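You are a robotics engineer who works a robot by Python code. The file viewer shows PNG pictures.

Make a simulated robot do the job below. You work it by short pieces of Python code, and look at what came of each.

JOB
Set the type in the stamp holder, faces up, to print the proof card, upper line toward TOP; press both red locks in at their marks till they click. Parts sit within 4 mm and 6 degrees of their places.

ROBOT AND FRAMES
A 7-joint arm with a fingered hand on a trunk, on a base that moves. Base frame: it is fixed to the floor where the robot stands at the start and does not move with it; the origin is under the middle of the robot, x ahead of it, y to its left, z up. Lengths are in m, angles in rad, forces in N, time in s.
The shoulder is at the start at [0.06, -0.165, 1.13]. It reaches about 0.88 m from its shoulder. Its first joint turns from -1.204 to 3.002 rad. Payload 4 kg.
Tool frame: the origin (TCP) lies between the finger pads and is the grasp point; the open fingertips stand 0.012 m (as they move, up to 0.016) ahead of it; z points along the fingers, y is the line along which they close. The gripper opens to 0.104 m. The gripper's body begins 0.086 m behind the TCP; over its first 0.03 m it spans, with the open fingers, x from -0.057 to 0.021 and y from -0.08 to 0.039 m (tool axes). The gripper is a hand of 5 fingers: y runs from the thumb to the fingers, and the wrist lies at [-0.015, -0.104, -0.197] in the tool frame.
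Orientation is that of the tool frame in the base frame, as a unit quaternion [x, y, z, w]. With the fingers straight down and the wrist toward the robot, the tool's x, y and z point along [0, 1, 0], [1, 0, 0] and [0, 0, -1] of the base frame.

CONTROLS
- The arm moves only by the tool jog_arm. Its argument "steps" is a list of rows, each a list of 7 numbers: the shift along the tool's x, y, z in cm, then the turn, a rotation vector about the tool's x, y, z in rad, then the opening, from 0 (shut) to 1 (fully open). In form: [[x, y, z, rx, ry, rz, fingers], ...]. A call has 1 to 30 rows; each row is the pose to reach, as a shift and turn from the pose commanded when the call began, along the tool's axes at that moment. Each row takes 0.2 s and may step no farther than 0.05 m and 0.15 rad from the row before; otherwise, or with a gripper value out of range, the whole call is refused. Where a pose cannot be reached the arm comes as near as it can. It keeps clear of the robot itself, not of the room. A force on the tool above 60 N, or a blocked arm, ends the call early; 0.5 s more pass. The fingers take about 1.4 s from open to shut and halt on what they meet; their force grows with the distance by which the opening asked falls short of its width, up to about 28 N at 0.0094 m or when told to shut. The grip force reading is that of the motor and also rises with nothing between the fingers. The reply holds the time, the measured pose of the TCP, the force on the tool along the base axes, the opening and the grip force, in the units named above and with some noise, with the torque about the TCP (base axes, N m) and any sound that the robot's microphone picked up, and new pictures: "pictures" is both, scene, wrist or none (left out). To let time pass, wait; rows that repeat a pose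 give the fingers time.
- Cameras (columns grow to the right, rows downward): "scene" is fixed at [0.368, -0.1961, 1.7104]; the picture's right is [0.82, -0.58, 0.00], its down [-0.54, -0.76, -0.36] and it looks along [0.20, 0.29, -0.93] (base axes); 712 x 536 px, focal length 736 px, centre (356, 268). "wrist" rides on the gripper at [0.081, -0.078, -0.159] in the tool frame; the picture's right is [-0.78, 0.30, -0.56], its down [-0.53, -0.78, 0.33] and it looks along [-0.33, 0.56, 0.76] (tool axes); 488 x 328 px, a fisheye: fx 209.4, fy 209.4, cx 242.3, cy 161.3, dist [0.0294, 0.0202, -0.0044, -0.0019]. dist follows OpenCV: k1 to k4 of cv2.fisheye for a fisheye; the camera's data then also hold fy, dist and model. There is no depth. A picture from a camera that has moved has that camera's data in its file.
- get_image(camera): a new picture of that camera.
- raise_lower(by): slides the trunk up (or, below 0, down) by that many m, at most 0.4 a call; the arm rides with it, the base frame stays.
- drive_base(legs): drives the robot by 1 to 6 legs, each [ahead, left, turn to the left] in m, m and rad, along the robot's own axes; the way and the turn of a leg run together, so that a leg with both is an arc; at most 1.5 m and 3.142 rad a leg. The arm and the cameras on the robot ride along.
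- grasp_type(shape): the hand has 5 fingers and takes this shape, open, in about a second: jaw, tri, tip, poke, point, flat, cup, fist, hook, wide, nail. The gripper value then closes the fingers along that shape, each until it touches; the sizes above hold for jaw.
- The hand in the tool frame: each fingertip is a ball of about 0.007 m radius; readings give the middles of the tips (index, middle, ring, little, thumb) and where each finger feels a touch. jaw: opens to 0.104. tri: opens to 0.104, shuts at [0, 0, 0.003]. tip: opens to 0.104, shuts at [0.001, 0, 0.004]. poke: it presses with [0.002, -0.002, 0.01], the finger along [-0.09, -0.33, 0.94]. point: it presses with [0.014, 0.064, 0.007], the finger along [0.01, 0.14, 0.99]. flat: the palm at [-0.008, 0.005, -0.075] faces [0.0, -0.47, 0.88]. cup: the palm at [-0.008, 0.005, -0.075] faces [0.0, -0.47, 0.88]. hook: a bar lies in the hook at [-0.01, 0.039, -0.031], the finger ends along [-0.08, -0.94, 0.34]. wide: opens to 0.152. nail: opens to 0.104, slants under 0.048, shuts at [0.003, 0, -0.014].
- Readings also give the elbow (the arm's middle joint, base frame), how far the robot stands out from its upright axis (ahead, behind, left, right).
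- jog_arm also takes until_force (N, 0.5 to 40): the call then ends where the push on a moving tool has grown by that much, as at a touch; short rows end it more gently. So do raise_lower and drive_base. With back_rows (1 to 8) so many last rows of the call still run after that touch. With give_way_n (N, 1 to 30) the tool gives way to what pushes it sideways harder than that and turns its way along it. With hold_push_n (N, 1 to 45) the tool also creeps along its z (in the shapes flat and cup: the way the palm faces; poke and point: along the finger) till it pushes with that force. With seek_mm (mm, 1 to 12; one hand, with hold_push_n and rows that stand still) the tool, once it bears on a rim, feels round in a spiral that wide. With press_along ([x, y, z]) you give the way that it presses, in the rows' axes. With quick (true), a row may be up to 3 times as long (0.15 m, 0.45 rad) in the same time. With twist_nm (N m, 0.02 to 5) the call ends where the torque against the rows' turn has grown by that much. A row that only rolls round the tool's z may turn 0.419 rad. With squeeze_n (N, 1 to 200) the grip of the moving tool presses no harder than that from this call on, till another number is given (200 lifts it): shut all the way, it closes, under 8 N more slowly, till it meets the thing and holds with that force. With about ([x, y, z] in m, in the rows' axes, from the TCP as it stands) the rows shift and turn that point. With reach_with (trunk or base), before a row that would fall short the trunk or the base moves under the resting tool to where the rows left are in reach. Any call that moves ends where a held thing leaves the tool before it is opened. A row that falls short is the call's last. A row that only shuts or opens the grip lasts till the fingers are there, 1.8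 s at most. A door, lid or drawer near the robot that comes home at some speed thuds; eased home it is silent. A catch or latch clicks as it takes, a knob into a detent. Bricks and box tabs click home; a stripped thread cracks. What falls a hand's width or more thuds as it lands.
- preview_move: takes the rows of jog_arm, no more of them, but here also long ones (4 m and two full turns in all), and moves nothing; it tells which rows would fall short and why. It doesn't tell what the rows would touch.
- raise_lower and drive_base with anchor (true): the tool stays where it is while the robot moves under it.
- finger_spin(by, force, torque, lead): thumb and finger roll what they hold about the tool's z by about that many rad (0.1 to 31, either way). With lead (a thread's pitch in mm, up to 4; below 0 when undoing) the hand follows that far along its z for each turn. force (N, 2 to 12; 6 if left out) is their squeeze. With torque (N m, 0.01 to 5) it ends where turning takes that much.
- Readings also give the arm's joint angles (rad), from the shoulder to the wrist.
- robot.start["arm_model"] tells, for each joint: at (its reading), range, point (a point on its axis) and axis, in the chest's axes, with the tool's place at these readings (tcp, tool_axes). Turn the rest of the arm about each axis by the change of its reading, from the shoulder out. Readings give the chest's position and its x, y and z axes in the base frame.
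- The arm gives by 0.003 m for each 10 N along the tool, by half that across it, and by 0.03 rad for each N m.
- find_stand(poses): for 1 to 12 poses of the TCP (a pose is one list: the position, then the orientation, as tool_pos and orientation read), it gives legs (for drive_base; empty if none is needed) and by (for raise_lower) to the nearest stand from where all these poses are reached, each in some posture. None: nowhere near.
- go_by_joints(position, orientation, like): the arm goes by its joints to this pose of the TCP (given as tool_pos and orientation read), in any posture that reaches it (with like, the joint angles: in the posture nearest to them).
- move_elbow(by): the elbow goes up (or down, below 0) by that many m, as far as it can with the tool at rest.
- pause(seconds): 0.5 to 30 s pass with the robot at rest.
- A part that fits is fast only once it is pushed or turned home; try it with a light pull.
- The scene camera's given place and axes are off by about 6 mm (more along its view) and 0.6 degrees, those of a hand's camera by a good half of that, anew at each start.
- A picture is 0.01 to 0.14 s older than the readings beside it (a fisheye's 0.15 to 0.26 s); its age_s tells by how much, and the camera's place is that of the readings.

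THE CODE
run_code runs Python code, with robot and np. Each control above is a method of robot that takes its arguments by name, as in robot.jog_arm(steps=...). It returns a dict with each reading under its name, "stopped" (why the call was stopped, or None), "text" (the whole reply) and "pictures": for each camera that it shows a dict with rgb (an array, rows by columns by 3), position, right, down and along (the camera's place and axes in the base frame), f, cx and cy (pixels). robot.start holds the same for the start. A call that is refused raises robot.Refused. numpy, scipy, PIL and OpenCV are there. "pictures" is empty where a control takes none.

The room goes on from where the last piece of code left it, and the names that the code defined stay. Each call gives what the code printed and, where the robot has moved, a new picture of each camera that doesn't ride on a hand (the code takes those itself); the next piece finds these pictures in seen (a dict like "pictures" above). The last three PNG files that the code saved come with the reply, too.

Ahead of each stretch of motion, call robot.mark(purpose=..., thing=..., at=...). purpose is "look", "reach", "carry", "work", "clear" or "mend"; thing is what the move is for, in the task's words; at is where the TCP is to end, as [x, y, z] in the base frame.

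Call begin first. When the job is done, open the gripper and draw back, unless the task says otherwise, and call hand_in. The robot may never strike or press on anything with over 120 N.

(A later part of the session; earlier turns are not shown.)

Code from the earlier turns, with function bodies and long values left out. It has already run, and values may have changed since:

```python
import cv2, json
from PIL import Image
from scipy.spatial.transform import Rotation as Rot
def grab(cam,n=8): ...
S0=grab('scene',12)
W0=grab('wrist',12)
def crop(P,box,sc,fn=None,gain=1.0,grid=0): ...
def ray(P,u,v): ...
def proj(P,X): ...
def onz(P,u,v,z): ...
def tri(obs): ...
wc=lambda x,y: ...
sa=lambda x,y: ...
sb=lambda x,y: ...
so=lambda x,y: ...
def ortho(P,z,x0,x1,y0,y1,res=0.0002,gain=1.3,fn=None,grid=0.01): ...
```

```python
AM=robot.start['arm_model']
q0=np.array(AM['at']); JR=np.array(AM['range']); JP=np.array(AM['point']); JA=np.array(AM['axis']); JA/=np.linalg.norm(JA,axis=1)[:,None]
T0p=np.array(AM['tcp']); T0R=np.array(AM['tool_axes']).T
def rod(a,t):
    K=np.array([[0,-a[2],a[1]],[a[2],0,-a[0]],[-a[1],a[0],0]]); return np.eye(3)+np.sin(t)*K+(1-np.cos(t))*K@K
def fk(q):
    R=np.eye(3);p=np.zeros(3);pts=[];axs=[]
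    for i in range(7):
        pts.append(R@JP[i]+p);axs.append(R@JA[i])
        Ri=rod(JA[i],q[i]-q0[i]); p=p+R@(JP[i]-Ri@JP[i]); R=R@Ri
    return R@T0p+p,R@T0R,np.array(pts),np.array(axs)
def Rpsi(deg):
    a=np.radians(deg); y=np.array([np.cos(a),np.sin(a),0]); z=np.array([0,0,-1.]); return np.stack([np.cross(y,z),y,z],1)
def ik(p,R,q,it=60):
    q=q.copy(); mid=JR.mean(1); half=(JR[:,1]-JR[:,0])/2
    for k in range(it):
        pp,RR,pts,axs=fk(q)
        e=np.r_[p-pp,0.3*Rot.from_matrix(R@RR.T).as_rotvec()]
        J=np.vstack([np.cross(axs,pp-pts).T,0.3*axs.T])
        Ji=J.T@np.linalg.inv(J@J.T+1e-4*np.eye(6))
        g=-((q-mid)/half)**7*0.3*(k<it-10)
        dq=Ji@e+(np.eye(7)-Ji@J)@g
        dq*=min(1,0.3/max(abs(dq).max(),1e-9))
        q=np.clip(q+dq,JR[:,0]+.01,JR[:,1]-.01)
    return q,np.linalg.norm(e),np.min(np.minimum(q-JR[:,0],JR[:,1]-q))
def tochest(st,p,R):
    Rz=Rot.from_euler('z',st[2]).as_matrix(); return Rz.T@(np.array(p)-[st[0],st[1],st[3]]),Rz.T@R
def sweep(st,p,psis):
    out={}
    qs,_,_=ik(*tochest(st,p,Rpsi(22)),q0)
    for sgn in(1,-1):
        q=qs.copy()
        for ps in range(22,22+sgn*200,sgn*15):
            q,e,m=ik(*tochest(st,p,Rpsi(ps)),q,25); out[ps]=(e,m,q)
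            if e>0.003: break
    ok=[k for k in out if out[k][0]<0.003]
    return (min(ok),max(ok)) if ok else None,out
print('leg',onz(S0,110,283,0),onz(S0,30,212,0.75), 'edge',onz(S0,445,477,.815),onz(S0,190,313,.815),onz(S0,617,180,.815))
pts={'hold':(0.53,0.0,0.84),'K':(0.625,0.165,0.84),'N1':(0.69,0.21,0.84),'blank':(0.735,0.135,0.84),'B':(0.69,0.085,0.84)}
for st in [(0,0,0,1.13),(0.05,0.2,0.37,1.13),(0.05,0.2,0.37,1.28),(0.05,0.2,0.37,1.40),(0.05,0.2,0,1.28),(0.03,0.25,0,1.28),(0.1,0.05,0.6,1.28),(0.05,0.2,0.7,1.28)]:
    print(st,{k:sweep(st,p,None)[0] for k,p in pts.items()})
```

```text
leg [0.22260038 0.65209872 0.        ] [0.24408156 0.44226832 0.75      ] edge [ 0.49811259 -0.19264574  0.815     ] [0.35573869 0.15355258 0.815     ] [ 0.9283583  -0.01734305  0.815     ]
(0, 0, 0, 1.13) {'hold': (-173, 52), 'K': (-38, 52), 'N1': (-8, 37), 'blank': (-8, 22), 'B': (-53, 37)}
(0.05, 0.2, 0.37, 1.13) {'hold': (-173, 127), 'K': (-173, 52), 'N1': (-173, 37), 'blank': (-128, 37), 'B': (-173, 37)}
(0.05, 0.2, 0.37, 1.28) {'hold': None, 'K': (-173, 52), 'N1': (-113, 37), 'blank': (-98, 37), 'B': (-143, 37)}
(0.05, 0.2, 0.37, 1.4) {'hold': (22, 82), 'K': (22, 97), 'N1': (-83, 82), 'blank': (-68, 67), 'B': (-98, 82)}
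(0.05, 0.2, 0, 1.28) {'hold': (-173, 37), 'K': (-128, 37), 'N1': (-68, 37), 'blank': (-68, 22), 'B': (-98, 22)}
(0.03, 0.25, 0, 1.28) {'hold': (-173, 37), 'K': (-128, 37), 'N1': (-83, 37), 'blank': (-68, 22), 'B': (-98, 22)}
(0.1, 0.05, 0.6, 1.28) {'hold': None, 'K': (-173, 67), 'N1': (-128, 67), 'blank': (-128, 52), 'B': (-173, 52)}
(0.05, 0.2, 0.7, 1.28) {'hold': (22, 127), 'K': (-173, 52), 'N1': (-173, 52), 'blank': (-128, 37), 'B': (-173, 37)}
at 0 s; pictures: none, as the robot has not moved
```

```python
np.set_printoptions(suppress=True,precision=4,linewidth=170)
for st in [(0.07,0.22,0.37,1.13),(0.07,0.22,0.37,1.03)]:
  for k in('hold','B'):
    r,out=sweep(st,pts[k],None); print(st,k,r)
    for ps in sorted(out):
        if (ps-22)%30==0:
            e,m,q=out[ps]; _,_,P_,_=fk(q); print(ps,round(e,4),round(m,2),q.round(2),'elbow',(P_[3]+[0,0,st[3]]).round(2))
```

```text
(0.07, 0.22, 0.37, 1.13) hold (-173, 127)
-158 0.0 0.16 [ 1.66  1.27 -1.96  1.76 -1.31  1.84  0.47] elbow [ 0.18 -0.48  1.13]
-128 0.0 0.12 [ 1.71  1.25 -2.03  1.92 -1.55  1.89  0.14] elbow [ 0.18 -0.48  1.14]
-98 0.0 0.09 [ 1.61  1.3  -1.93  2.11 -1.88  1.92 -0.24] elbow [ 0.16 -0.49  1.13]
-68 0.0 0.14 [ 1.15  1.43 -1.47  2.29 -2.24  1.87 -0.72] elbow [ 0.12 -0.5   1.11]
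-38 0.0 0.11 [ 0.94  1.62 -1.34  2.41 -2.47  1.51 -1.17] elbow [ 0.06 -0.5   1.13]
-8 0.0 0.11 [ 0.99  1.81 -1.46  2.41 -2.54  1.01 -1.63] elbow [ 0.01 -0.5   1.17]
22 0.0 0.22 [ 0.71  1.93 -1.27  2.29 -2.3   0.47 -2.25] elbow [-0.   -0.49  1.21]
52 0.0 0.35 [-0.22  2.22 -0.74  2.12 -2.3  -0.27 -2.41] elbow [ 0.11 -0.44  1.32]
82 0.0 0.2 [-0.52  2.36 -0.61  1.93 -2.54 -0.69 -2.5 ] elbow [ 0.19 -0.41  1.33]
112 0.0 0.1 [-0.7   2.45 -0.5   1.77 -2.76 -0.96 -2.68] elbow [ 0.24 -0.39  1.32]
142 0.0279 0.01 [-0.85  2.56 -0.44  1.68 -2.85 -1.13 -2.98] elbow [ 0.28 -0.36  1.3 ]
(0.07, 0.22, 0.37, 1.13) B (-173, 37)
-158 0.0 0.13 [ 1.62  0.69 -2.06  0.93 -1.15  1.88  0.15] elbow [ 0.33 -0.37  1.14]
-128 0.0 0.17 [ 1.67  0.72 -2.09  1.16 -1.41  1.83 -0.17] elbow [ 0.32 -0.37  1.15]
-98 0.0 0.24 [ 1.69  0.81 -2.05  1.42 -1.71  1.77 -0.47] elbow [ 0.3  -0.4   1.15]
-68 0.0 0.32 [ 1.63  0.96 -1.93  1.67 -2.05  1.69 -0.83] elbow [ 0.27 -0.43  1.14]
-38 0.0 0.49 [ 1.42  1.14 -1.67  1.85 -2.33  1.52 -1.29] elbow [ 0.22 -0.46  1.11]
-8 0.0 0.49 [ 1.21  1.29 -1.44  1.91 -2.37  1.18 -1.82] elbow [ 0.17 -0.48  1.09]
22 0.0 0.5 [ 1.15  1.38 -1.37  1.84 -2.08  0.82 -2.51] elbow [ 0.14 -0.49  1.1 ]
52 0.1488 0.01 [ 1.1   1.35 -1.29  1.65 -1.48  0.78 -2.99] elbow [ 0.14 -0.49  1.09]
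(0.07, 0.22, 0.37, 1.03) hold (-53, 22)
-68 0.04 0.01 [ 1.14  1.46 -1.09  2.34 -2.04  2.   -0.86] elbow [ 0.11 -0.5   1.02]
-38 0.0 0.05 [ 0.33  1.85 -0.43  2.46 -2.1   1.5  -1.23] elbow [ 0.05 -0.49  1.12]
-8 0.0 0.05 [ 0.63  2.04 -0.83  2.46 -2.12  0.97 -1.75] elbow [-0.01 -0.47  1.15]
22 0.0 0.17 [ 0.48  2.22 -0.87  2.34 -1.72  0.4  -2.55] elbow [-0.02 -0.44  1.21]
(0.07, 0.22, 0.37, 1.03) B (-173, 22)
-158 0.0 0.01 [ 1.86  0.7  -2.19  0.98 -1.04  1.99  0.16] elbow [ 0.32 -0.37  1.1 ]
-128 0.0 0.07 [ 1.93  0.71 -2.22  1.2  -1.28  1.94 -0.2 ] elbow [ 0.31 -0.37  1.11]
-98 0.0 0.14 [ 1.96  0.8  -2.17  1.46 -1.57  1.86 -0.53] elbow [ 0.29 -0.39  1.12]
-68 0.0 0.22 [ 1.93  0.96 -2.04  1.71 -1.89  1.78 -0.9 ] elbow [ 0.26 -0.43  1.1 ]
-38 0.0 0.35 [ 1.68  1.16 -1.69  1.89 -2.17  1.66 -1.4 ] elbow [ 0.21 -0.47  1.05]
-8 0.0 0.56 [ 1.4   1.31 -1.35  1.95 -2.18  1.37 -1.95] elbow [ 0.16 -0.49  1.02]
22 0.0 0.39 [ 1.26  1.4  -1.21  1.88 -1.91  1.07 -2.61] elbow [ 0.13 -0.49  1.02]
at 0 s; pictures: none, as the robot has not moved
```

```python
import time
print('base corner',[onz(S0,*uv,z).round(3) for uv in[(130,453),(190,465),(20,530),(225,520)] for z in(0.2,0.3)])
need=[((0.555,-0.06),22),((0.42,0.085),22),((0.49,0.10),22),((0.525,0.0),-158),((0.45,0.04),-158),((0.725,0.085),28),((0.69,0.085),-158),((0.69,0.215),0),((0.70,0.18),-67),((0.735,0.135),-104),((0.675,0.17),-90),((0.58,0.17),28),((0.56,0.20),-75),((0.6,0.0),-94),((0.645,0.01),27)]
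seeds={22:np.array([1.15,1.38,-1.37,1.84,-2.08,.82,-2.4]),-70:np.array([1.63,.96,-1.93,1.67,-2.05,1.69,-.83]),-158:np.array([1.62,.69,-2.06,.93,-1.15,1.88,.15])}
def score(st,det=False):
    ms=[]
    for (p,ps) in need:
        sd=seeds[min(seeds,key=lambda k:abs(k-ps))]
        q,e,m=ik(*tochest(st,(*p,0.85),Rpsi(ps)),sd,25)
        m=min(m,q[3]-0.6)
        ms.append(m if e<0.002 else -e)
    return np.round(ms,2) if det else min(ms)
res=[];t=time.time()
for x,y in[(0.0,0.15),(0.03,0.15),(-0.03,0.25),(0.0,0.25),(0.06,0.08),(-0.05,0.35)]:
    for h in(0.2,0.4,0.6,0.8):
        for z in(1.13,1.2,1.27):
            res.append((score((x,y,h,z)),x,y,h,z))
res.sort(reverse=True); print(time.time()-t)
for r in res[:12]: print(np.round(r,2),score(r[1:],True))
```

```text
base corner [array([0.1  , 0.209, 0.2  ]), array([0.117, 0.183, 0.3  ]), array([0.186, 0.12 , 0.2  ]), array([0.198, 0.099, 0.3  ]), array([-0.145,  0.204,  0.2  ]), array([-0.111,  0.177,  0.3  ]), array([ 0.189, -0.009,  0.2  ]), array([ 0.201, -0.021,  0.3  ])]
27.239715337753296
[-0.02  0.06  0.08  0.2   1.2 ] [ 0.38 -0.    0.15  0.35  0.44  0.56 -0.02  0.48  0.23 -0.02  0.1   0.35  0.29  0.29  0.57]
[-0.03  0.03  0.15  0.2   1.13] [ 0.43 -0.03  0.18  0.23  0.31  0.26 -0.02  0.57  0.35 -0.01  0.22  0.55  0.29  0.25  0.32]
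[-0.03  0.    0.15  0.4   1.13] [ 0.42 -0.03  0.18  0.19  0.26  0.2  -0.02  0.56  0.36 -0.01  0.23  0.54  0.27  0.21  0.26]
[-0.03  0.    0.15  0.4   1.2 ] [ 0.56  0.04  0.23  0.29  0.36  0.23 -0.03  0.48  0.36 -0.02  0.24  0.44  0.31  0.3   0.34]
[-0.03  0.03  0.15  0.2   1.2 ] [ 0.53  0.06  0.22  0.3   0.38  0.3  -0.03  0.48  0.31 -0.02  0.18  0.42  0.32  0.3   0.4 ]
[-0.04  0.06  0.08  0.2   1.13] [ 0.29 -0.04  0.15  0.29  0.38  0.51 -0.03  0.57  0.31 -0.01  0.19  0.5   0.28  0.25  0.59]
[-0.04  0.    0.25  0.2   1.13] [-0.02  0.07  0.28  0.16  0.21 -0.04 -0.04  0.6   0.42 -0.01  0.27  0.55  0.3   0.27 -0.03]
[-0.05  0.    0.15  0.2   1.13] [ 0.37  0.04  0.27  0.21  0.28  0.15 -0.05  0.6   0.2  -0.04  0.05  0.63  0.29  0.26  0.25]
[-0.05  0.    0.25  0.4   1.13] [-0.04  0.01  0.21  0.12  0.15 -0.03 -0.01  0.57  0.38 -0.05  0.26  0.5   0.25  0.22 -0.04]
[-0.05  0.03  0.15  0.2   1.27] [ 0.42 -0.05  0.05  0.37  0.45  0.32 -0.05  0.4   0.12 -0.04 -0.05  0.28  0.35  0.37  0.49]
[-0.05  0.    0.15  0.8   1.2 ] [ 0.44 -0.04  0.02  0.32  0.4   0.3  -0.05  0.44  0.41  0.14  0.29  0.34  0.25  0.3   0.62]
[-0.06  0.    0.25  0.2   1.2 ] [-0.01  0.17  0.37  0.25  0.3  -0.06 -0.05  0.51  0.38 -0.02  0.26  0.59  0.34  0.35 -0.04]
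at 0 s; pictures: none, as the robot has not moved
```

```python
need=[((0.555,-0.06),22),((0.44,0.085),22),((0.49,0.10),22),((0.55,-0.03),-158),((0.45,0.04),-158),((0.725,0.085),28),((0.69,0.085),22),((0.69,0.215),0),((0.70,0.18),-67),((0.735,0.135),-104),((0.675,0.17),-90),((0.58,0.17),28),((0.56,0.20),-75),((0.6,0.0),-94),((0.645,0.01),27)]
res=[];t=time.time()
for x,y in[(0.05,0.15),(0.08,0.15),(0.08,0.1),(0.11,0.08),(0.04,0.2),(0.06,0.2)]:
    for h in(0.25,0.4,0.6):
        for z in(1.16,1.2,1.24):
            res.append((score((x,y,h,z)),x,y,h,z))
res.sort(reverse=True); print(time.time()-t)
for r in res[:12]: print(np.round(r,2),score(r[1:],True))
```

```text
21.877927541732788
[-0.    0.06  0.2   0.25  1.2 ] [ 0.47 -0.    0.15  0.28  0.37  0.29  0.58  0.4   0.41  0.07  0.3   0.38  0.31  0.29  0.31]
[-0.02  0.04  0.2   0.25  1.24] [ 0.51 -0.02  0.09  0.32  0.41  0.23  0.57  0.38  0.47 -0.    0.34  0.33  0.34  0.35  0.31]
[-0.02  0.04  0.2   0.4   1.2 ] [ 0.51 -0.02  0.12  0.26  0.36  0.25  0.56  0.41  0.41  0.12  0.3   0.39  0.29  0.28  0.28]
[-0.02  0.05  0.15  0.4   1.2 ] [ 0.41 -0.02  0.1   0.29  0.4   0.44  0.59  0.41  0.39  0.06  0.28  0.33  0.3   0.27  0.51]
[-0.03  0.04  0.2   0.6   1.2 ] [ 0.5  -0.03 -0.01  0.27  0.38  0.28  0.65  0.39  0.39  0.28  0.29  0.32  0.26  0.28  0.41]
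[-0.03  0.08  0.15  0.25  1.2 ] [ 0.36 -0.03  0.09  0.31  0.42  0.5   0.55  0.4   0.38  0.09  0.28  0.31  0.31  0.28  0.54]
[-0.03  0.05  0.15  0.25  1.24] [ 0.4  -0.03  0.05  0.34  0.44  0.43  0.56  0.39  0.41 -0.01  0.31  0.28  0.33  0.33  0.52]
[-0.04  0.04  0.2   0.4   1.16] [ 0.44 -0.04  0.09  0.19  0.28  0.22  0.51  0.47  0.36  0.2   0.26  0.4   0.27  0.22  0.22]
[-0.04  0.06  0.2   0.25  1.16] [ 0.37 -0.04  0.08  0.22  0.31  0.26  0.54  0.47  0.37  0.16  0.27  0.4   0.3   0.24  0.26]
[-0.04  0.11  0.08  0.25  1.2 ] [ 0.21 -0.04  0.04  0.36  0.49  0.57  0.42  0.42  0.34  0.05  0.25  0.25  0.3   0.28  0.44]
[-0.05  0.06  0.2   0.6   1.2 ] [ 0.44 -0.05 -0.02  0.29  0.4   0.37  0.62  0.36  0.37  0.27  0.28  0.26  0.25  0.27  0.55]
[-0.05  0.06  0.2   0.4   1.2 ] [ 0.46 -0.05  0.06  0.27  0.37  0.32  0.62  0.38  0.39  0.27  0.29  0.34  0.29  0.27  0.35]
at 0 s; pictures: none, as the robot has not moved
```

```python
robot.mark(purpose='reach',thing='type in the tray',at=[0.53,0.24,1.096])
r=robot.raise_lower(by=0.07,anchor=True); print(r['text'])
r=robot.drive_base(legs=[[0.07,0.19,0.35]]); print(r['text'])
r=robot.grasp_type(shape='tip'); print(r['text'])
LAST=r
S1=grab('scene',10); W1=grab('wrist',10); W1['tool']=(np.array(r['tool_pos']),np.array(r['orientation']))
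W0['tool']=(np.array(robot.start['tool_pos']),np.array(robot.start['orientation']))
crop(W1,(0,0,488,328),3,'b.png',1.2,20);
```

```text
time: 1.6
tool_pos: [0.4743, -0.1299, 1.0958]
orientation: [0.707, 0.707, 0.0, -0.001]
wrist_force: [-0.2, 0.1, 0.7]
ft_torque: [0.03, -0.02, 0.02]
finger_gap: 0.1034
gripper_force: 0.0
shape: jaw
fingertips: [[0.0063, 0.0579, 0.0038], [-0.0109, 0.059, 0.0036], [-0.0277, 0.0594, 0.0001], [-0.0434, 0.0573, -0.0188], [0.0003, -0.0594, 0.0021]]
joint angles: [1.281, 0.864, -0.883, 2.243, -2.079, 1.824, -2.035]
elbow: [0.2882, -0.4133, 1.1428]
trunk travel left (down, up): [-0.695, 0.215]
robot x, y, heading: [0.003, -0.0011, 0.001]
stands out: [0.551, 0.24, 0.24, 0.493]
chest position: [0.0027, -0.0029, 1.199]
chest axes: [[1.0, 0.0, -0.0023], [0.0, 1.0, 0.0027], [0.0023, -0.0027, 1.0]]
time: 3.7
tool_pos: [0.5262, 0.2424, 1.0947]
orientation: [0.57, 0.822, -0.002, 0.0]
wrist_force: [-0.4, 1.3, -0.3]
ft_torque: [0.02, 0.02, 0.0]
finger_gap: 0.1034
gripper_force: 0.0
shape: jaw
fingertips: [[0.0063, 0.0579, 0.0038], [-0.0109, 0.059, 0.0036], [-0.0277, 0.0594, 0.0001], [-0.0434, 0.0573, -0.0188], [0.0003, -0.0594, 0.0021]]
joint angles: [1.283, 0.862, -0.883, 2.241, -2.077, 1.826, -2.035]
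elbow: [0.4478, -0.088, 1.1453]
trunk travel left (down, up): [-0.694, 0.216]
robot x, y, heading: [0.0375, 0.1966, 0.356]
stands out: [0.552, 0.24, 0.24, 0.492]
chest position: [0.039, 0.195, 1.1992]
chest axes: [[0.9364, 0.3508, -0.0026], [-0.3508, 0.9364, 0.0021], [0.0032, -0.0011, 1.0]]
time: 4.6
tool_pos: [0.5263, 0.2419, 1.0957]
orientation: [0.57, 0.822, 0.0, 0.0]
wrist_force: [0.0, 0.0, 0.1]
ft_torque: [-0.02, -0.02, 0.0]
finger_gap: 0.1034
gripper_force: 0.1
shape: tip
fingertips: [[0.0008, 0.0575, 0.0032], [-0.0087, -0.004, -0.0423], [-0.0256, -0.0081, -0.0505], [-0.0363, -0.0089, -0.0567], [0.0003, -0.0594, 0.0021]]
joint angles: [1.281, 0.864, -0.883, 2.243, -2.077, 1.826, -2.035]
elbow: [0.4478, -0.088, 1.1453]
trunk travel left (down, up): [-0.694, 0.216]
robot x, y, heading: [0.0376, 0.197, 0.356]
stands out: [0.542, 0.24, 0.24, 0.493]
chest position: [0.0389, 0.1947, 1.1992]
chest axes: [[0.9364, 0.3508, -0.0022], [-0.3508, 0.9364, 0.0027], [0.003, -0.0017, 1.0]]
at 5 s; pictures: scene, b.png
```

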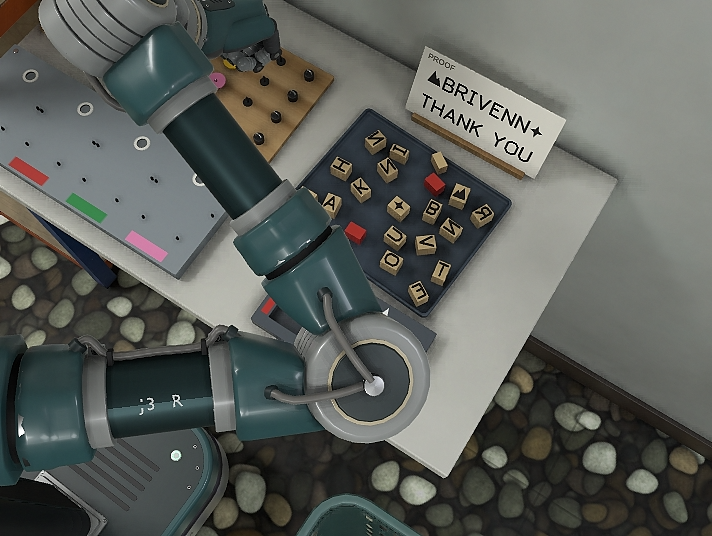

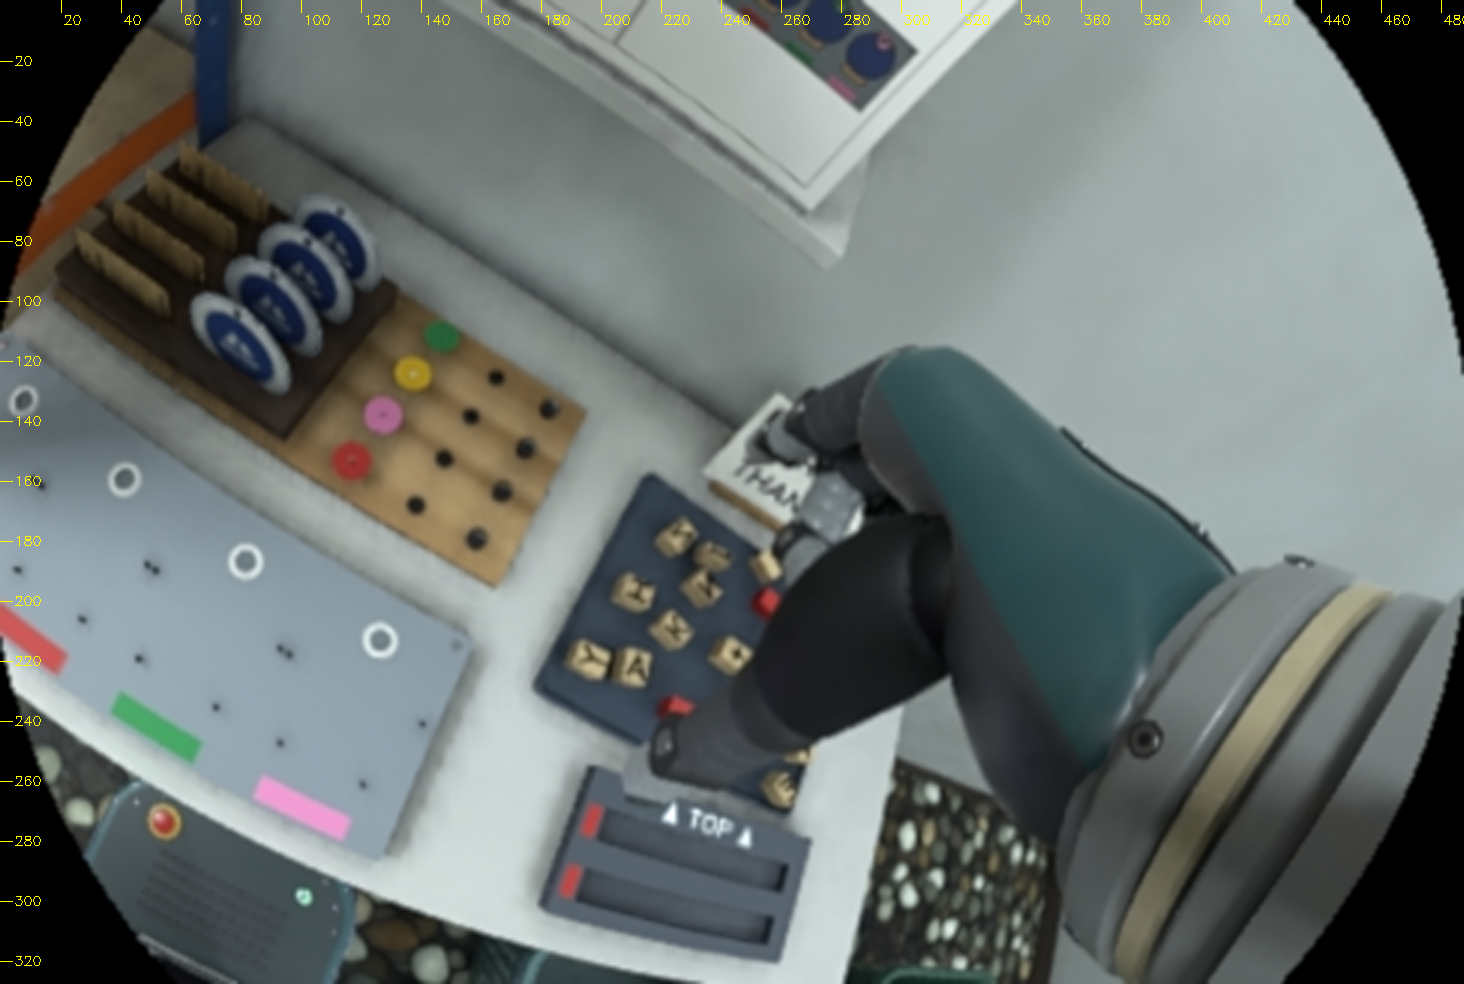

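```python
crop(W1,(160,145,310,328),7,'a.png',1.3,10);
crop(S0,(240,240,450,390),6,'b.png',1.3,10);
print({k:v for k,v in W1.items() if k!='rgb'})
```

```text
{'position': array([0.4253, 0.2896, 1.2543]), 'right': array([ 0.5495, -0.6247,  0.5549]), 'down': array([-0.5425, -0.7718, -0.3317]), 'along': array([ 0.6355, -0.1187, -0.7629]), 'f': 209.4, 'cx': 242.3, 'cy': 161.3, 'fy': 209.4, 'dist': array([ 0.0294,  0.0202, -0.0044, -0.0019]), 'model': 'fisheye', 'age_s': 0.191, 'tool': (array([0.5263, 0.2419, 1.0957]), array([0.57 , 0.822, 0.   , 0.   ]))}
at 5 s; pictures: a.png, b.png
```

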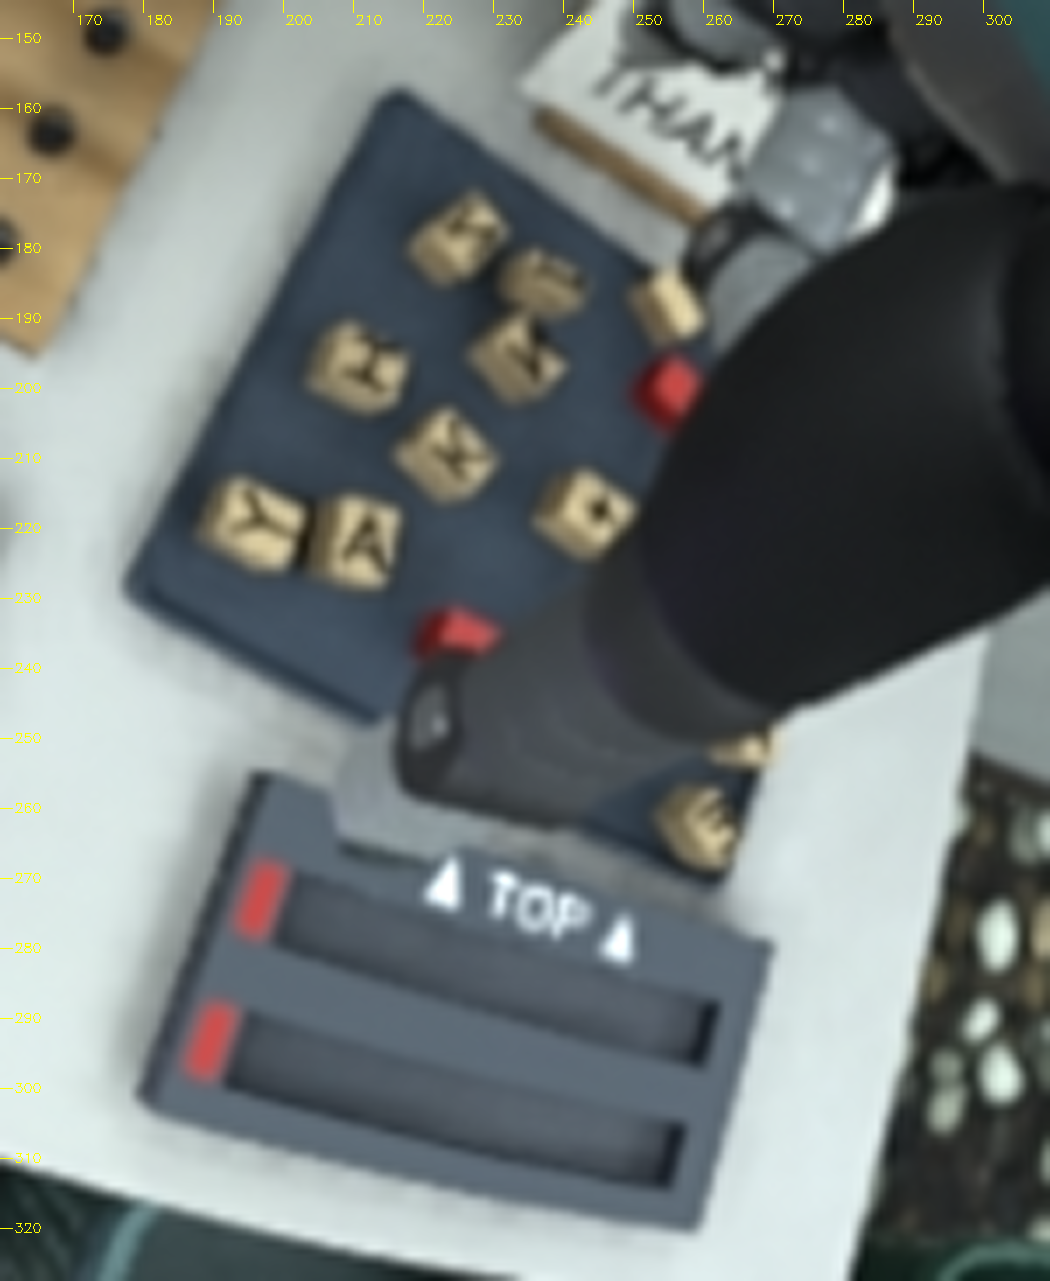

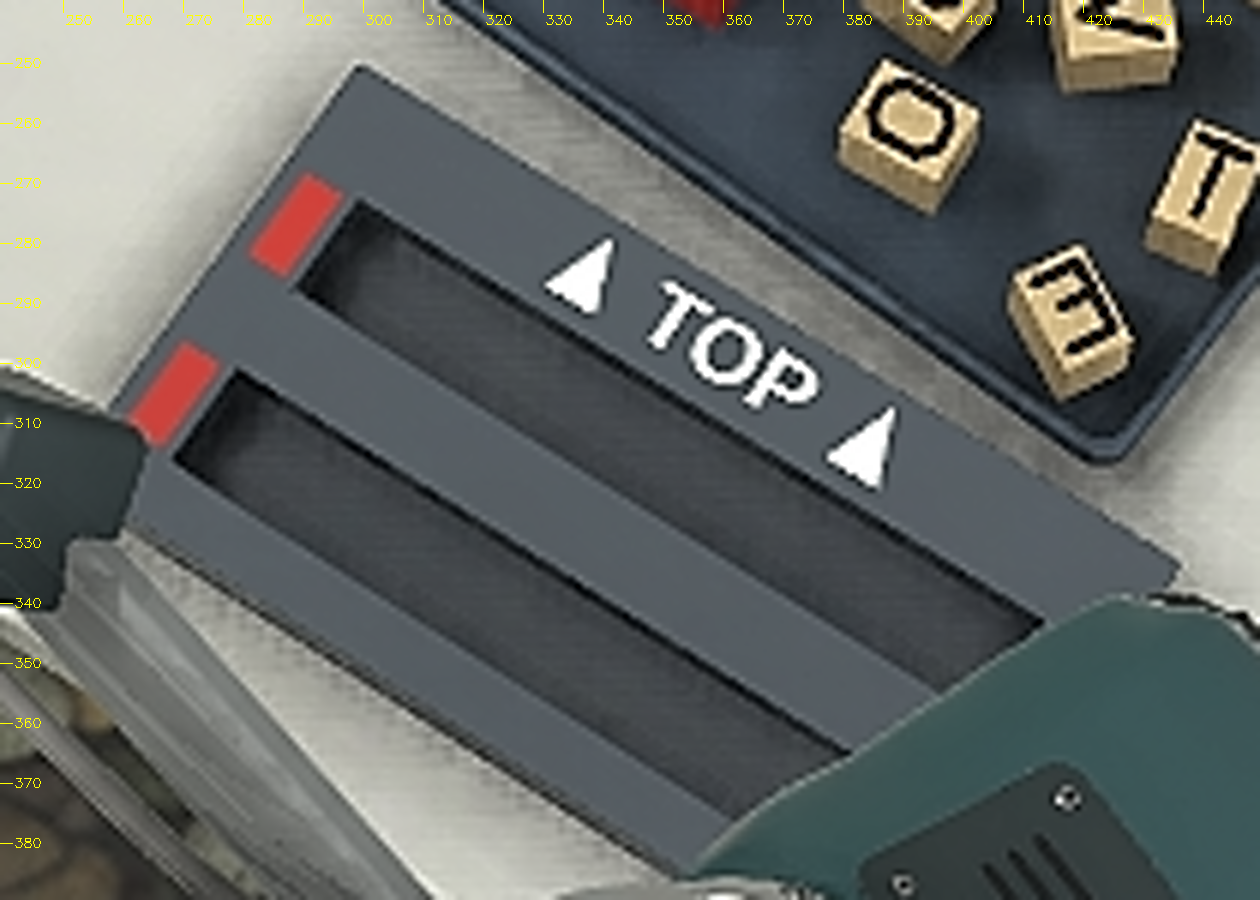

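```python
w1=lambda x,y:(160+x/7-.5,145+y/7-.5)
sh=lambda x,y:(240+x/6-.5,240+y/6-.5)
for n,a,b,c in [('star',sa(1188,903),wc(563,355),w1(597,510)),('mark1',sh(296,225),wc(211,762),w1(261,900)),('mark2',sh(172,394),wc(168,915),w1(212,1042)),('tri1',sh(587,283),wc(419,731),w1(445,888)),('tri2',sh(868,456),wc(645,781),w1(618,944)),
  ('blank',sb(558,160),wc(657,187),w1(678,303)),('Y',sa(258,798),wc(188,406),w1(258,521)),('red2',sb(520,335),wc(663,255),w1(680,385)),('holdTR',sh(1183,566),wc(862,788),w1(775,943)),('cardBL',(404,108),wc(490,62),w1(522,88))]:
    X,e=tri([(S0,*a),(W0,*b),(W1,*c)]); X2,e2=tri([(W0,*b),(W1,*c)]); print(n,X.round(4),np.round(e,4),X2,np.round(e2,4))
n=np.array([.925,.379,0])
for uv in[(279,87),(290,55),(270,68),(160,0),(338,0)]:
    d=ray(W1,*uv)
    print(uv,[(W1['position']+d*(D-n@W1['position'])/(n@d)).round(3) for D in(0.80,0.85,0.88)])
for uv in[(617,180),(560,148),(400,60),(350,35),(537,340),(620,385),(700,425)]: print(uv,[(onz(S0,*uv,z).round(3),(onz(S0,*uv,z)@n).round(3)) for z in(0.815,0.06)])
```

```text
star [0.6655 0.1196 0.8348] [0.0093 0.0056 0.005 ] [0.6735 0.1204 0.8305] [0.001 0.001]
mark1 [0.4931 0.1206 0.8219] [0.0087 0.005  0.0038] [0.4976 0.1209 0.8213] [0.0007 0.0007]
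mark2 [0.4506 0.1033 0.8215] [0.0084 0.0048 0.0036] [0.4548 0.1034 0.8214] [0.0006 0.0006]
tri1 [0.5365 0.0746 0.8226] [0.0087 0.0053 0.0037] [0.5413 0.0752 0.8219] [0.001 0.001]
tri2 [0.563  0.0089 0.8236] [0.009  0.0054 0.0039] [0.5681 0.0093 0.8224] [0.001 0.001]
blank [0.7511 0.1441 0.833 ] [0.0089 0.0045 0.0059] [0.7607 0.1456 0.8279] [0.0001 0.0001]
Y [0.5741 0.2031 0.832 ] [0.0089 0.0057 0.004 ] [0.58   0.2043 0.8291] [0.0013 0.0013]
red2 [0.7276 0.1223 0.8313] [0.0101 0.0047 0.0068] [0.7375 0.1238 0.8263] [0.0002 0.0002]
holdTR [ 0.6026 -0.0484  0.8239] [0.009  0.004  0.0055] [ 0.6088 -0.049   0.8212] [0.0004 0.0004]
cardBL [0.766  0.2417 0.8218] [0.0094 0.0054 0.0069] [0.7792 0.2451 0.8131] [0.0004 0.0004]
(279, 87) [array([0.739, 0.308, 1.075]), array([0.792, 0.311, 1.045]), array([0.823, 0.312, 1.026])]
(290, 55) [array([0.728, 0.334, 1.131]), array([0.779, 0.341, 1.111]), array([0.81 , 0.345, 1.098])]
(270, 68) [array([0.726, 0.339, 1.092]), array([0.776, 0.348, 1.064]), array([0.807, 0.353, 1.048])]
(160, 0) [array([0.648, 0.53 , 1.077]), array([0.685, 0.57 , 1.047]), array([0.708, 0.594, 1.029])]
(338, 0) [array([0.723, 0.346, 1.236]), array([0.773, 0.356, 1.233]), array([0.803, 0.362, 1.232])]
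(617, 180) [(array([ 0.928, -0.017,  0.815]), np.float64(0.852)), (array([1.401, 0.133, 0.06 ]), np.float64(1.346))]
(560, 148) [(array([0.897, 0.065, 0.815]), np.float64(0.855)), (array([1.344, 0.286, 0.06 ]), np.float64(1.351))]
(400, 60) [(array([0.803, 0.311, 0.815]), np.float64(0.86)), (array([1.169, 0.738, 0.06 ]), np.float64(1.361))]
(350, 35) [(array([0.768, 0.389, 0.815]), np.float64(0.858)), (array([1.106, 0.882, 0.06 ]), np.float64(1.357))]
(537, 340) [(array([ 0.694, -0.127,  0.815]), np.float64(0.593)), (array([ 0.968, -0.069,  0.06 ]), np.float64(0.87))]
(620, 385) [(array([ 0.74 , -0.23 ,  0.815]), np.float64(0.598)), (array([ 1.054, -0.258,  0.06 ]), np.float64(0.877))]
(700, 425) [(array([ 0.786, -0.321,  0.815]), np.float64(0.605)), (array([ 1.139, -0.427,  0.06 ]), np.float64(0.891))]
at 5 s; pictures: none, as the robot has not moved
```

```python
ST=(0.039,0.195,0.357,1.199)
def sweep2(st,p,seed,ps0=22,lo=-100,hi=215,step=10):
    out={}
    qs,_,_=ik(*tochest(st,p,Rpsi(ps0)),seed)
    for sgn in(1,-1):
        q=qs.copy()
        for ps in range(ps0,hi if sgn>0 else lo,sgn*step):
            q,e,m=ik(*tochest(st,p,Rpsi(ps)),q,20); out[ps]=(e,m,q)
            if e>0.003: break
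    return out
fl=np.array([1.15,1.38,-1.37,1.84,1.06,-.82,0.64])
for nm,p in[('holdR',(0.56,-0.04,0.83)),('holdL',(0.46,0.09,0.83)),('blank',(0.76,0.145,0.83)),('V',(0.67,0.05,0.83)),('Y',(0.58,0.2,0.83))]:
    out=sweep2(ST,p,fl); print(nm)
    for ps in sorted(out):
        if (ps-22)%30==0 or out[ps][0]>0.003:
            e,m,q=out[ps]; _,_,P_,_=fk(q); print(ps,round(e,4),round(m,2),q.round(2),'elbow',(P_[3]+[0,0,ST[3]]).round(2))
```

```text
holdR
-98 0.0 0.15 [ 1.05  1.18 -1.44  1.79  1.03 -1.86  2.71] elbow [ 0.19 -0.47  1.13]
-68 0.0 0.3 [ 0.81  1.28 -1.25  1.98  0.73 -1.71  2.3 ] elbow [ 0.15 -0.48  1.13]
-38 0.0 0.42 [ 0.75  1.44 -1.28  2.09  0.55 -1.35  1.94] elbow [ 0.1  -0.5   1.16]
-8 0.0 0.42 [ 0.76  1.59 -1.37  2.09  0.48 -0.87  1.55] elbow [ 0.07 -0.5   1.19]
22 0.0 0.53 [ 0.76  1.66 -1.39  1.98  0.8  -0.42  0.82] elbow [ 0.05 -0.5   1.21]
52 0.0 0.72 [ 0.69  1.63 -1.28  1.8   2.01 -0.42 -0.78] elbow [ 0.06 -0.5   1.21]
82 0.0 0.6 [ 0.72  1.52 -1.22  1.59  2.26 -0.85 -1.44] elbow [ 0.09 -0.5   1.18]
112 0.0 0.7 [ 0.68  1.35 -1.01  1.4   2.13 -1.31 -1.79] elbow [ 0.12 -0.49  1.14]
142 0.0 0.36 [ 0.83  1.21 -1.08  1.28  1.95 -1.65 -2.14] elbow [ 0.17 -0.47  1.11]
172 0.0 0.24 [ 1.13  1.14 -1.47  1.28  1.86 -1.76 -2.53] elbow [ 0.2  -0.46  1.13]
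202 0.0 0.13 [ 1.34  1.09 -1.77  1.39  1.71 -1.78 -2.88] elbow [ 0.23 -0.46  1.16]
holdL
-88 0.0307 0.01 [ 1.07  0.95 -1.56  2.1   1.08 -2.    2.99] elbow [ 0.25 -0.43  1.1 ]
-68 0.0 0.03 [ 1.08  0.99 -1.64  2.21  0.86 -1.98  2.81] elbow [ 0.24 -0.44  1.1 ]
-38 0.0 0.14 [ 0.7   1.11 -1.31  2.36  0.43 -1.86  2.21] elbow [ 0.17 -0.46  1.07]
-8 0.0 0.09 [ 0.61  1.31 -1.3   2.43  0.26 -1.43  1.79] elbow [ 0.12 -0.49  1.12]
22 0.0 0.12 [ 0.67  1.49 -1.39  2.39  0.27 -0.9   1.37] elbow [ 0.09 -0.5   1.17]
52 0.0 0.25 [ 0.66  1.57 -1.33  2.26  0.75 -0.47  0.53] elbow [ 0.07 -0.5   1.19]
82 0.0 0.42 [ 0.68  1.52 -1.25  2.1   1.71 -0.56 -0.77] elbow [ 0.08 -0.5   1.18]
112 0.0 0.58 [ 0.69  1.39 -1.14  1.94  1.95 -0.97 -1.36] elbow [ 0.11 -0.49  1.14]
142 0.0 0.64 [ 0.75  1.23 -1.1   1.81  1.91 -1.37 -1.71] elbow [ 0.15 -0.48  1.11]
172 0.0 0.39 [ 0.98  1.11 -1.34  1.76  1.84 -1.61 -2.04] elbow [ 0.2  -0.46  1.11]
202 0.0 0.32 [ 1.28  1.   -1.72  1.79  1.78 -1.69 -2.38] elbow [ 0.25 -0.44  1.14]
blank
-98 0.0001 0.11 [ 1.29  0.12 -1.4   0.14  0.85 -1.66  2.13] elbow [ 0.39 -0.18  1.11]
-68 0.0 0.35 [ 1.18  0.49 -1.34  0.92  0.68 -1.66  1.99] elbow [ 0.35 -0.31  1.09]
-38 0.0 0.56 [ 1.08  0.67 -1.25  1.22  0.56 -1.45  1.62] elbow [ 0.31 -0.36  1.07]
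-8 0.0 0.89 [ 1.04  0.82 -1.24  1.35  0.64 -1.11  1.18] elbow [ 0.27 -0.4   1.08]
22 0.0 1.2 [ 1.06  0.9  -1.29  1.31  1.   -0.78  0.52] elbow [ 0.26 -0.42  1.1 ]
52 0.0 1.06 [ 1.05  0.86 -1.19  1.1   1.59 -0.8  -0.5 ] elbow [ 0.27 -0.41  1.09]
82 0.0 0.65 [ 1.08  0.67 -1.    0.68  1.77 -1.2  -1.3 ] elbow [ 0.31 -0.36  1.08]
102 0.0109 0.01 [ 1.28  0.38 -0.97  0.04  1.71 -1.5  -1.9 ] elbow [ 0.37 -0.27  1.12]
V
-98 0.0 0.21 [ 1.31  0.78 -1.68  1.27  1.15 -1.79  2.6 ] elbow [ 0.3  -0.39  1.13]
-68 0.0 0.27 [ 1.08  0.91 -1.38  1.53  0.76 -1.74  2.18] elbow [ 0.26 -0.42  1.1 ]
-38 0.0 0.53 [ 0.91  1.04 -1.21  1.71  0.58 -1.48  1.75] elbow [ 0.21 -0.45  1.09]
-8 0.0 0.75 [ 0.87  1.19 -1.23  1.77  0.62 -1.07  1.32] elbow [ 0.17 -0.47  1.11]
22 0.0 0.82 [ 0.93  1.28 -1.32  1.69  0.96 -0.67  0.64] elbow [ 0.15 -0.48  1.13]
52 0.0 1.01 [ 0.93  1.25 -1.27  1.5   1.7  -0.65 -0.49] elbow [ 0.16 -0.48  1.13]
82 0.0 0.92 [ 0.86  1.1  -1.04  1.24  1.94 -1.07 -1.23] elbow [ 0.19 -0.46  1.1 ]
112 0.0 0.5 [ 0.96  0.91 -0.99  0.93  1.88 -1.5  -1.74] elbow [ 0.24 -0.42  1.08]
142 0.0 0.25 [ 1.17  0.74 -1.29  0.64  1.89 -1.76 -2.26] elbow [ 0.3  -0.38  1.1 ]
172 0.0 0.13 [ 1.29  0.6  -1.6   0.5   1.87 -1.88 -2.76] elbow [ 0.34 -0.34  1.12]
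192 0.0037 0.01 [ 1.33  0.59 -1.73  0.58  1.79 -1.89 -2.99] elbow [ 0.34 -0.33  1.13]
Y
-98 0.0115 0.01 [ 1.46  0.51 -1.93  1.44  1.45 -1.79  2.99] elbow [ 0.36 -0.31  1.16]
-68 0.0 0.19 [ 1.35  0.61 -1.8   1.67  1.06 -1.82  2.67] elbow [ 0.34 -0.34  1.13]
-38 0.0 0.22 [ 1.09  0.75 -1.49  1.87  0.62 -1.79  2.13] elbow [ 0.29 -0.38  1.08]
-8 0.0 0.51 [ 0.9   0.9  -1.31  1.99  0.44 -1.49  1.61] elbow [ 0.24 -0.42  1.06]
22 0.0 0.51 [ 0.92  1.05 -1.34  2.    0.55 -1.05  1.14] elbow [ 0.21 -0.45  1.09]
52 0.0 0.62 [ 0.99  1.12 -1.4   1.9   0.99 -0.7   0.37] elbow [ 0.2  -0.46  1.11]
82 0.0 0.81 [ 1.01  1.07 -1.36  1.7   1.65 -0.77 -0.63] elbow [ 0.21 -0.45  1.11]
112 0.0 0.85 [ 0.97  0.93 -1.21  1.48  1.87 -1.16 -1.27] elbow [ 0.24 -0.42  1.08]
142 0.0 0.5 [ 1.06  0.78 -1.25  1.26  1.89 -1.51 -1.74] elbow [ 0.28 -0.39  1.08]
172 0.0 0.32 [ 1.25  0.65 -1.54  1.13  1.94 -1.69 -2.19] elbow [ 0.33 -0.35  1.11]
202 0.0 0.24 [ 1.38  0.54 -1.78  1.11  1.9  -1.77 -2.6 ] elbow [ 0.35 -0.32  1.14]
at 5 s; pictures: none, as the robot has not moved
```

```python
def chestT(r):
    return np.array(r['chest position']),np.array(r['chest axes']).T
cp,cR=chestT(LAST); qn=np.array(LAST['joint angles'])
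p,R,P_,_=fk(qn); print(cp+cR@p,LAST['tool_pos'])
def quat(R): return Rot.from_matrix(R).as_quat()
for tgt in[(0.60,0.06,1.0),(0.63,0.06,0.98)]:
    qt,e,m=ik(cR.T@(np.array(tgt)-cp),cR.T@Rpsi(26),np.array([.93,1.28,-1.32,1.69,.96,-.67,.64])); print(tgt,qt,e,m)
    for s in np.linspace(0,1,11):
        p,R,P_,_=fk(qn+(qt-qn)*s); f=lambda v:cp+cR@v
        print(round(s,1),'tcp',f(p).round(3),round(f(p)@n,3),'cam',f(p+R@[.081,-.078,-.159]).round(3),'wrist',f(P_[5]).round(3),'z',(cR@R[:,2]).round(2))
```

```text
[0.5223 0.2427 1.0974] [0.5263, 0.2419, 1.0957]
(0.6, 0.06, 1.0) [ 1.1398  1.5173 -1.1321  2.0815  1.2338 -1.0199  0.5528] 2.694015154069637e-16 0.43173442867181544
0.0 tcp [0.522 0.243 1.097] 0.575 cam [0.421 0.292 1.256] wrist [0.43  0.193 1.295] z [ 0. -0. -1.]
0.1 tcp [0.465 0.288 1.089] 0.539 cam [0.43  0.286 1.281] wrist [0.444 0.18  1.284] z [-0.35  0.29 -0.89]
0.2 tcp [0.413 0.322 1.12 ] 0.504 cam [0.462 0.268 1.301] wrist [0.457 0.165 1.274] z [-0.64  0.55 -0.54]
0.3 tcp [0.395 0.344 1.181] 0.495 cam [0.511 0.241 1.299] wrist [0.469 0.149 1.263] z [-0.67  0.74 -0.04]
0.4 tcp [0.424 0.349 1.247] 0.525 cam [0.555 0.206 1.268] wrist [0.48  0.132 1.252] z [-0.39  0.82  0.42]
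0.5 tcp [0.495 0.332 1.287] 0.584 cam [0.576 0.17  1.216] wrist [0.489 0.113 1.242] z [0.13 0.77 0.63]
0.6 tcp [0.583 0.293 1.283] 0.65 cam [0.566 0.14  1.165] wrist [0.497 0.093 1.232] z [0.65 0.58 0.49]
0.7 tcp [0.655 0.236 1.233] 0.695 cam [0.534 0.121 1.133] wrist [0.504 0.071 1.222] z [0.94 0.33 0.07]
0.8 tcp [0.686 0.17  1.151] 0.699 cam [0.501 0.113 1.128] wrist [0.508 0.049 1.213] z [ 0.89  0.1  -0.45]
0.9 tcp [0.665 0.108 1.065] 0.656 cam [0.487 0.108 1.143] wrist [0.512 0.025 1.205] z [ 0.52 -0.02 -0.86]
1.0 tcp [0.6  0.06 1.  ] 0.578 cam [0.494 0.099 1.159] wrist [0.513 0.001 1.197] z [ 0. -0. -1.]
(0.63, 0.06, 0.98) [ 1.1266  1.448  -1.1594  1.9692  1.2144 -0.9811  0.5067] 2.719893053676791e-16 0.5440619888534521
0.0 tcp [0.522 0.243 1.097] 0.575 cam [0.421 0.292 1.256] wrist [0.43  0.193 1.295] z [ 0. -0. -1.]
0.1 tcp [0.467 0.289 1.088] 0.541 cam [0.433 0.287 1.28 ] wrist [0.447 0.182 1.283] z [-0.36  0.29 -0.89]
0.2 tcp [0.418 0.325 1.118] 0.51 cam [0.469 0.272 1.298] wrist [0.463 0.169 1.271] z [-0.64  0.55 -0.54]
0.3 tcp [0.404 0.348 1.177] 0.505 cam [0.52  0.246 1.294] wrist [0.478 0.154 1.259] z [-0.67  0.74 -0.04]
0.4 tcp [0.438 0.354 1.24 ] 0.539 cam [0.568 0.211 1.262] wrist [0.492 0.137 1.247] z [-0.38  0.83  0.41]
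0.5 tcp [0.513 0.338 1.279] 0.603 cam [0.592 0.175 1.209] wrist [0.505 0.119 1.235] z [0.13 0.77 0.62]
0.6 tcp [0.604 0.298 1.272] 0.672 cam [0.585 0.144 1.155] wrist [0.516 0.098 1.222] z [0.65 0.58 0.49]
0.7 tcp [0.679 0.239 1.219] 0.719 cam [0.556 0.124 1.12 ] wrist [0.526 0.076 1.21 ] z [0.95 0.32 0.07]
0.8 tcp [0.712 0.171 1.135] 0.724 cam [0.527 0.115 1.113] wrist [0.533 0.053 1.199] z [ 0.89  0.08 -0.45]
0.9 tcp [0.693 0.108 1.047] 0.682 cam [0.515 0.11  1.125] wrist [0.539 0.027 1.188] z [ 0.52 -0.03 -0.86]
1.0 tcp [0.63 0.06 0.98] 0.605 cam [0.524 0.099 1.139] wrist [0.543 0.001 1.177] z [ 0. -0. -1.]
at 5 s; pictures: none, as the robot has not moved
```

```python
tgt=(0.60,0.06,1.0)
qt,e,m=ik(cR.T@(np.array(tgt)-cp),cR.T@Rpsi(26),np.array([.93,1.28,-1.32,1.69,.96,-.67,.64]))
robot.mark(purpose='reach',thing='mountain type block',at=list(tgt))
try:
    r=robot.go_by_joints(position=list(tgt),orientation=quat(Rpsi(26)).tolist(),like=qt.tolist()); print(r['text']); LAST=r
    W2=grab('wrist',10); W2['tool']=(np.array(r['tool_pos']),np.array(r['orientation']))
    crop(W2,(0,0,488,328),3,'b.png',1.2,20);
except robot.Refused as ex: print('REF',ex)
```

```text
time: 9.4
tool_pos: [0.6013, 0.0581, 0.9998]
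orientation: [0.53, 0.848, -0.001, 0.0]
wrist_force: [0.7, -0.2, 0.1]
ft_torque: [0.03, -0.01, -0.01]
finger_gap: 0.104
gripper_force: 0.1
shape: tip
fingertips: [[-0.0001, 0.0587, 0.0022], [-0.0081, -0.0035, -0.0467], [-0.025, -0.0073, -0.0547], [-0.0367, -0.0092, -0.0613], [-0.0002, -0.0601, 0.002]]
joint angles: [1.094, 1.511, -1.077, 2.091, 1.225, -1.04, 0.564]
elbow: [0.3054, -0.2387, 1.1923]
trunk travel left (down, up): [-0.694, 0.216]
robot x, y, heading: [0.0375, 0.197, 0.356]
stands out: [0.549, 0.24, 0.24, 0.576]
chest position: [0.038, 0.1925, 1.1978]
chest axes: [[0.9364, 0.3508, -0.0014], [-0.3508, 0.9364, 0.0038], [0.0027, -0.003, 1.0]]
at 9 s; pictures: scene, b.png
```

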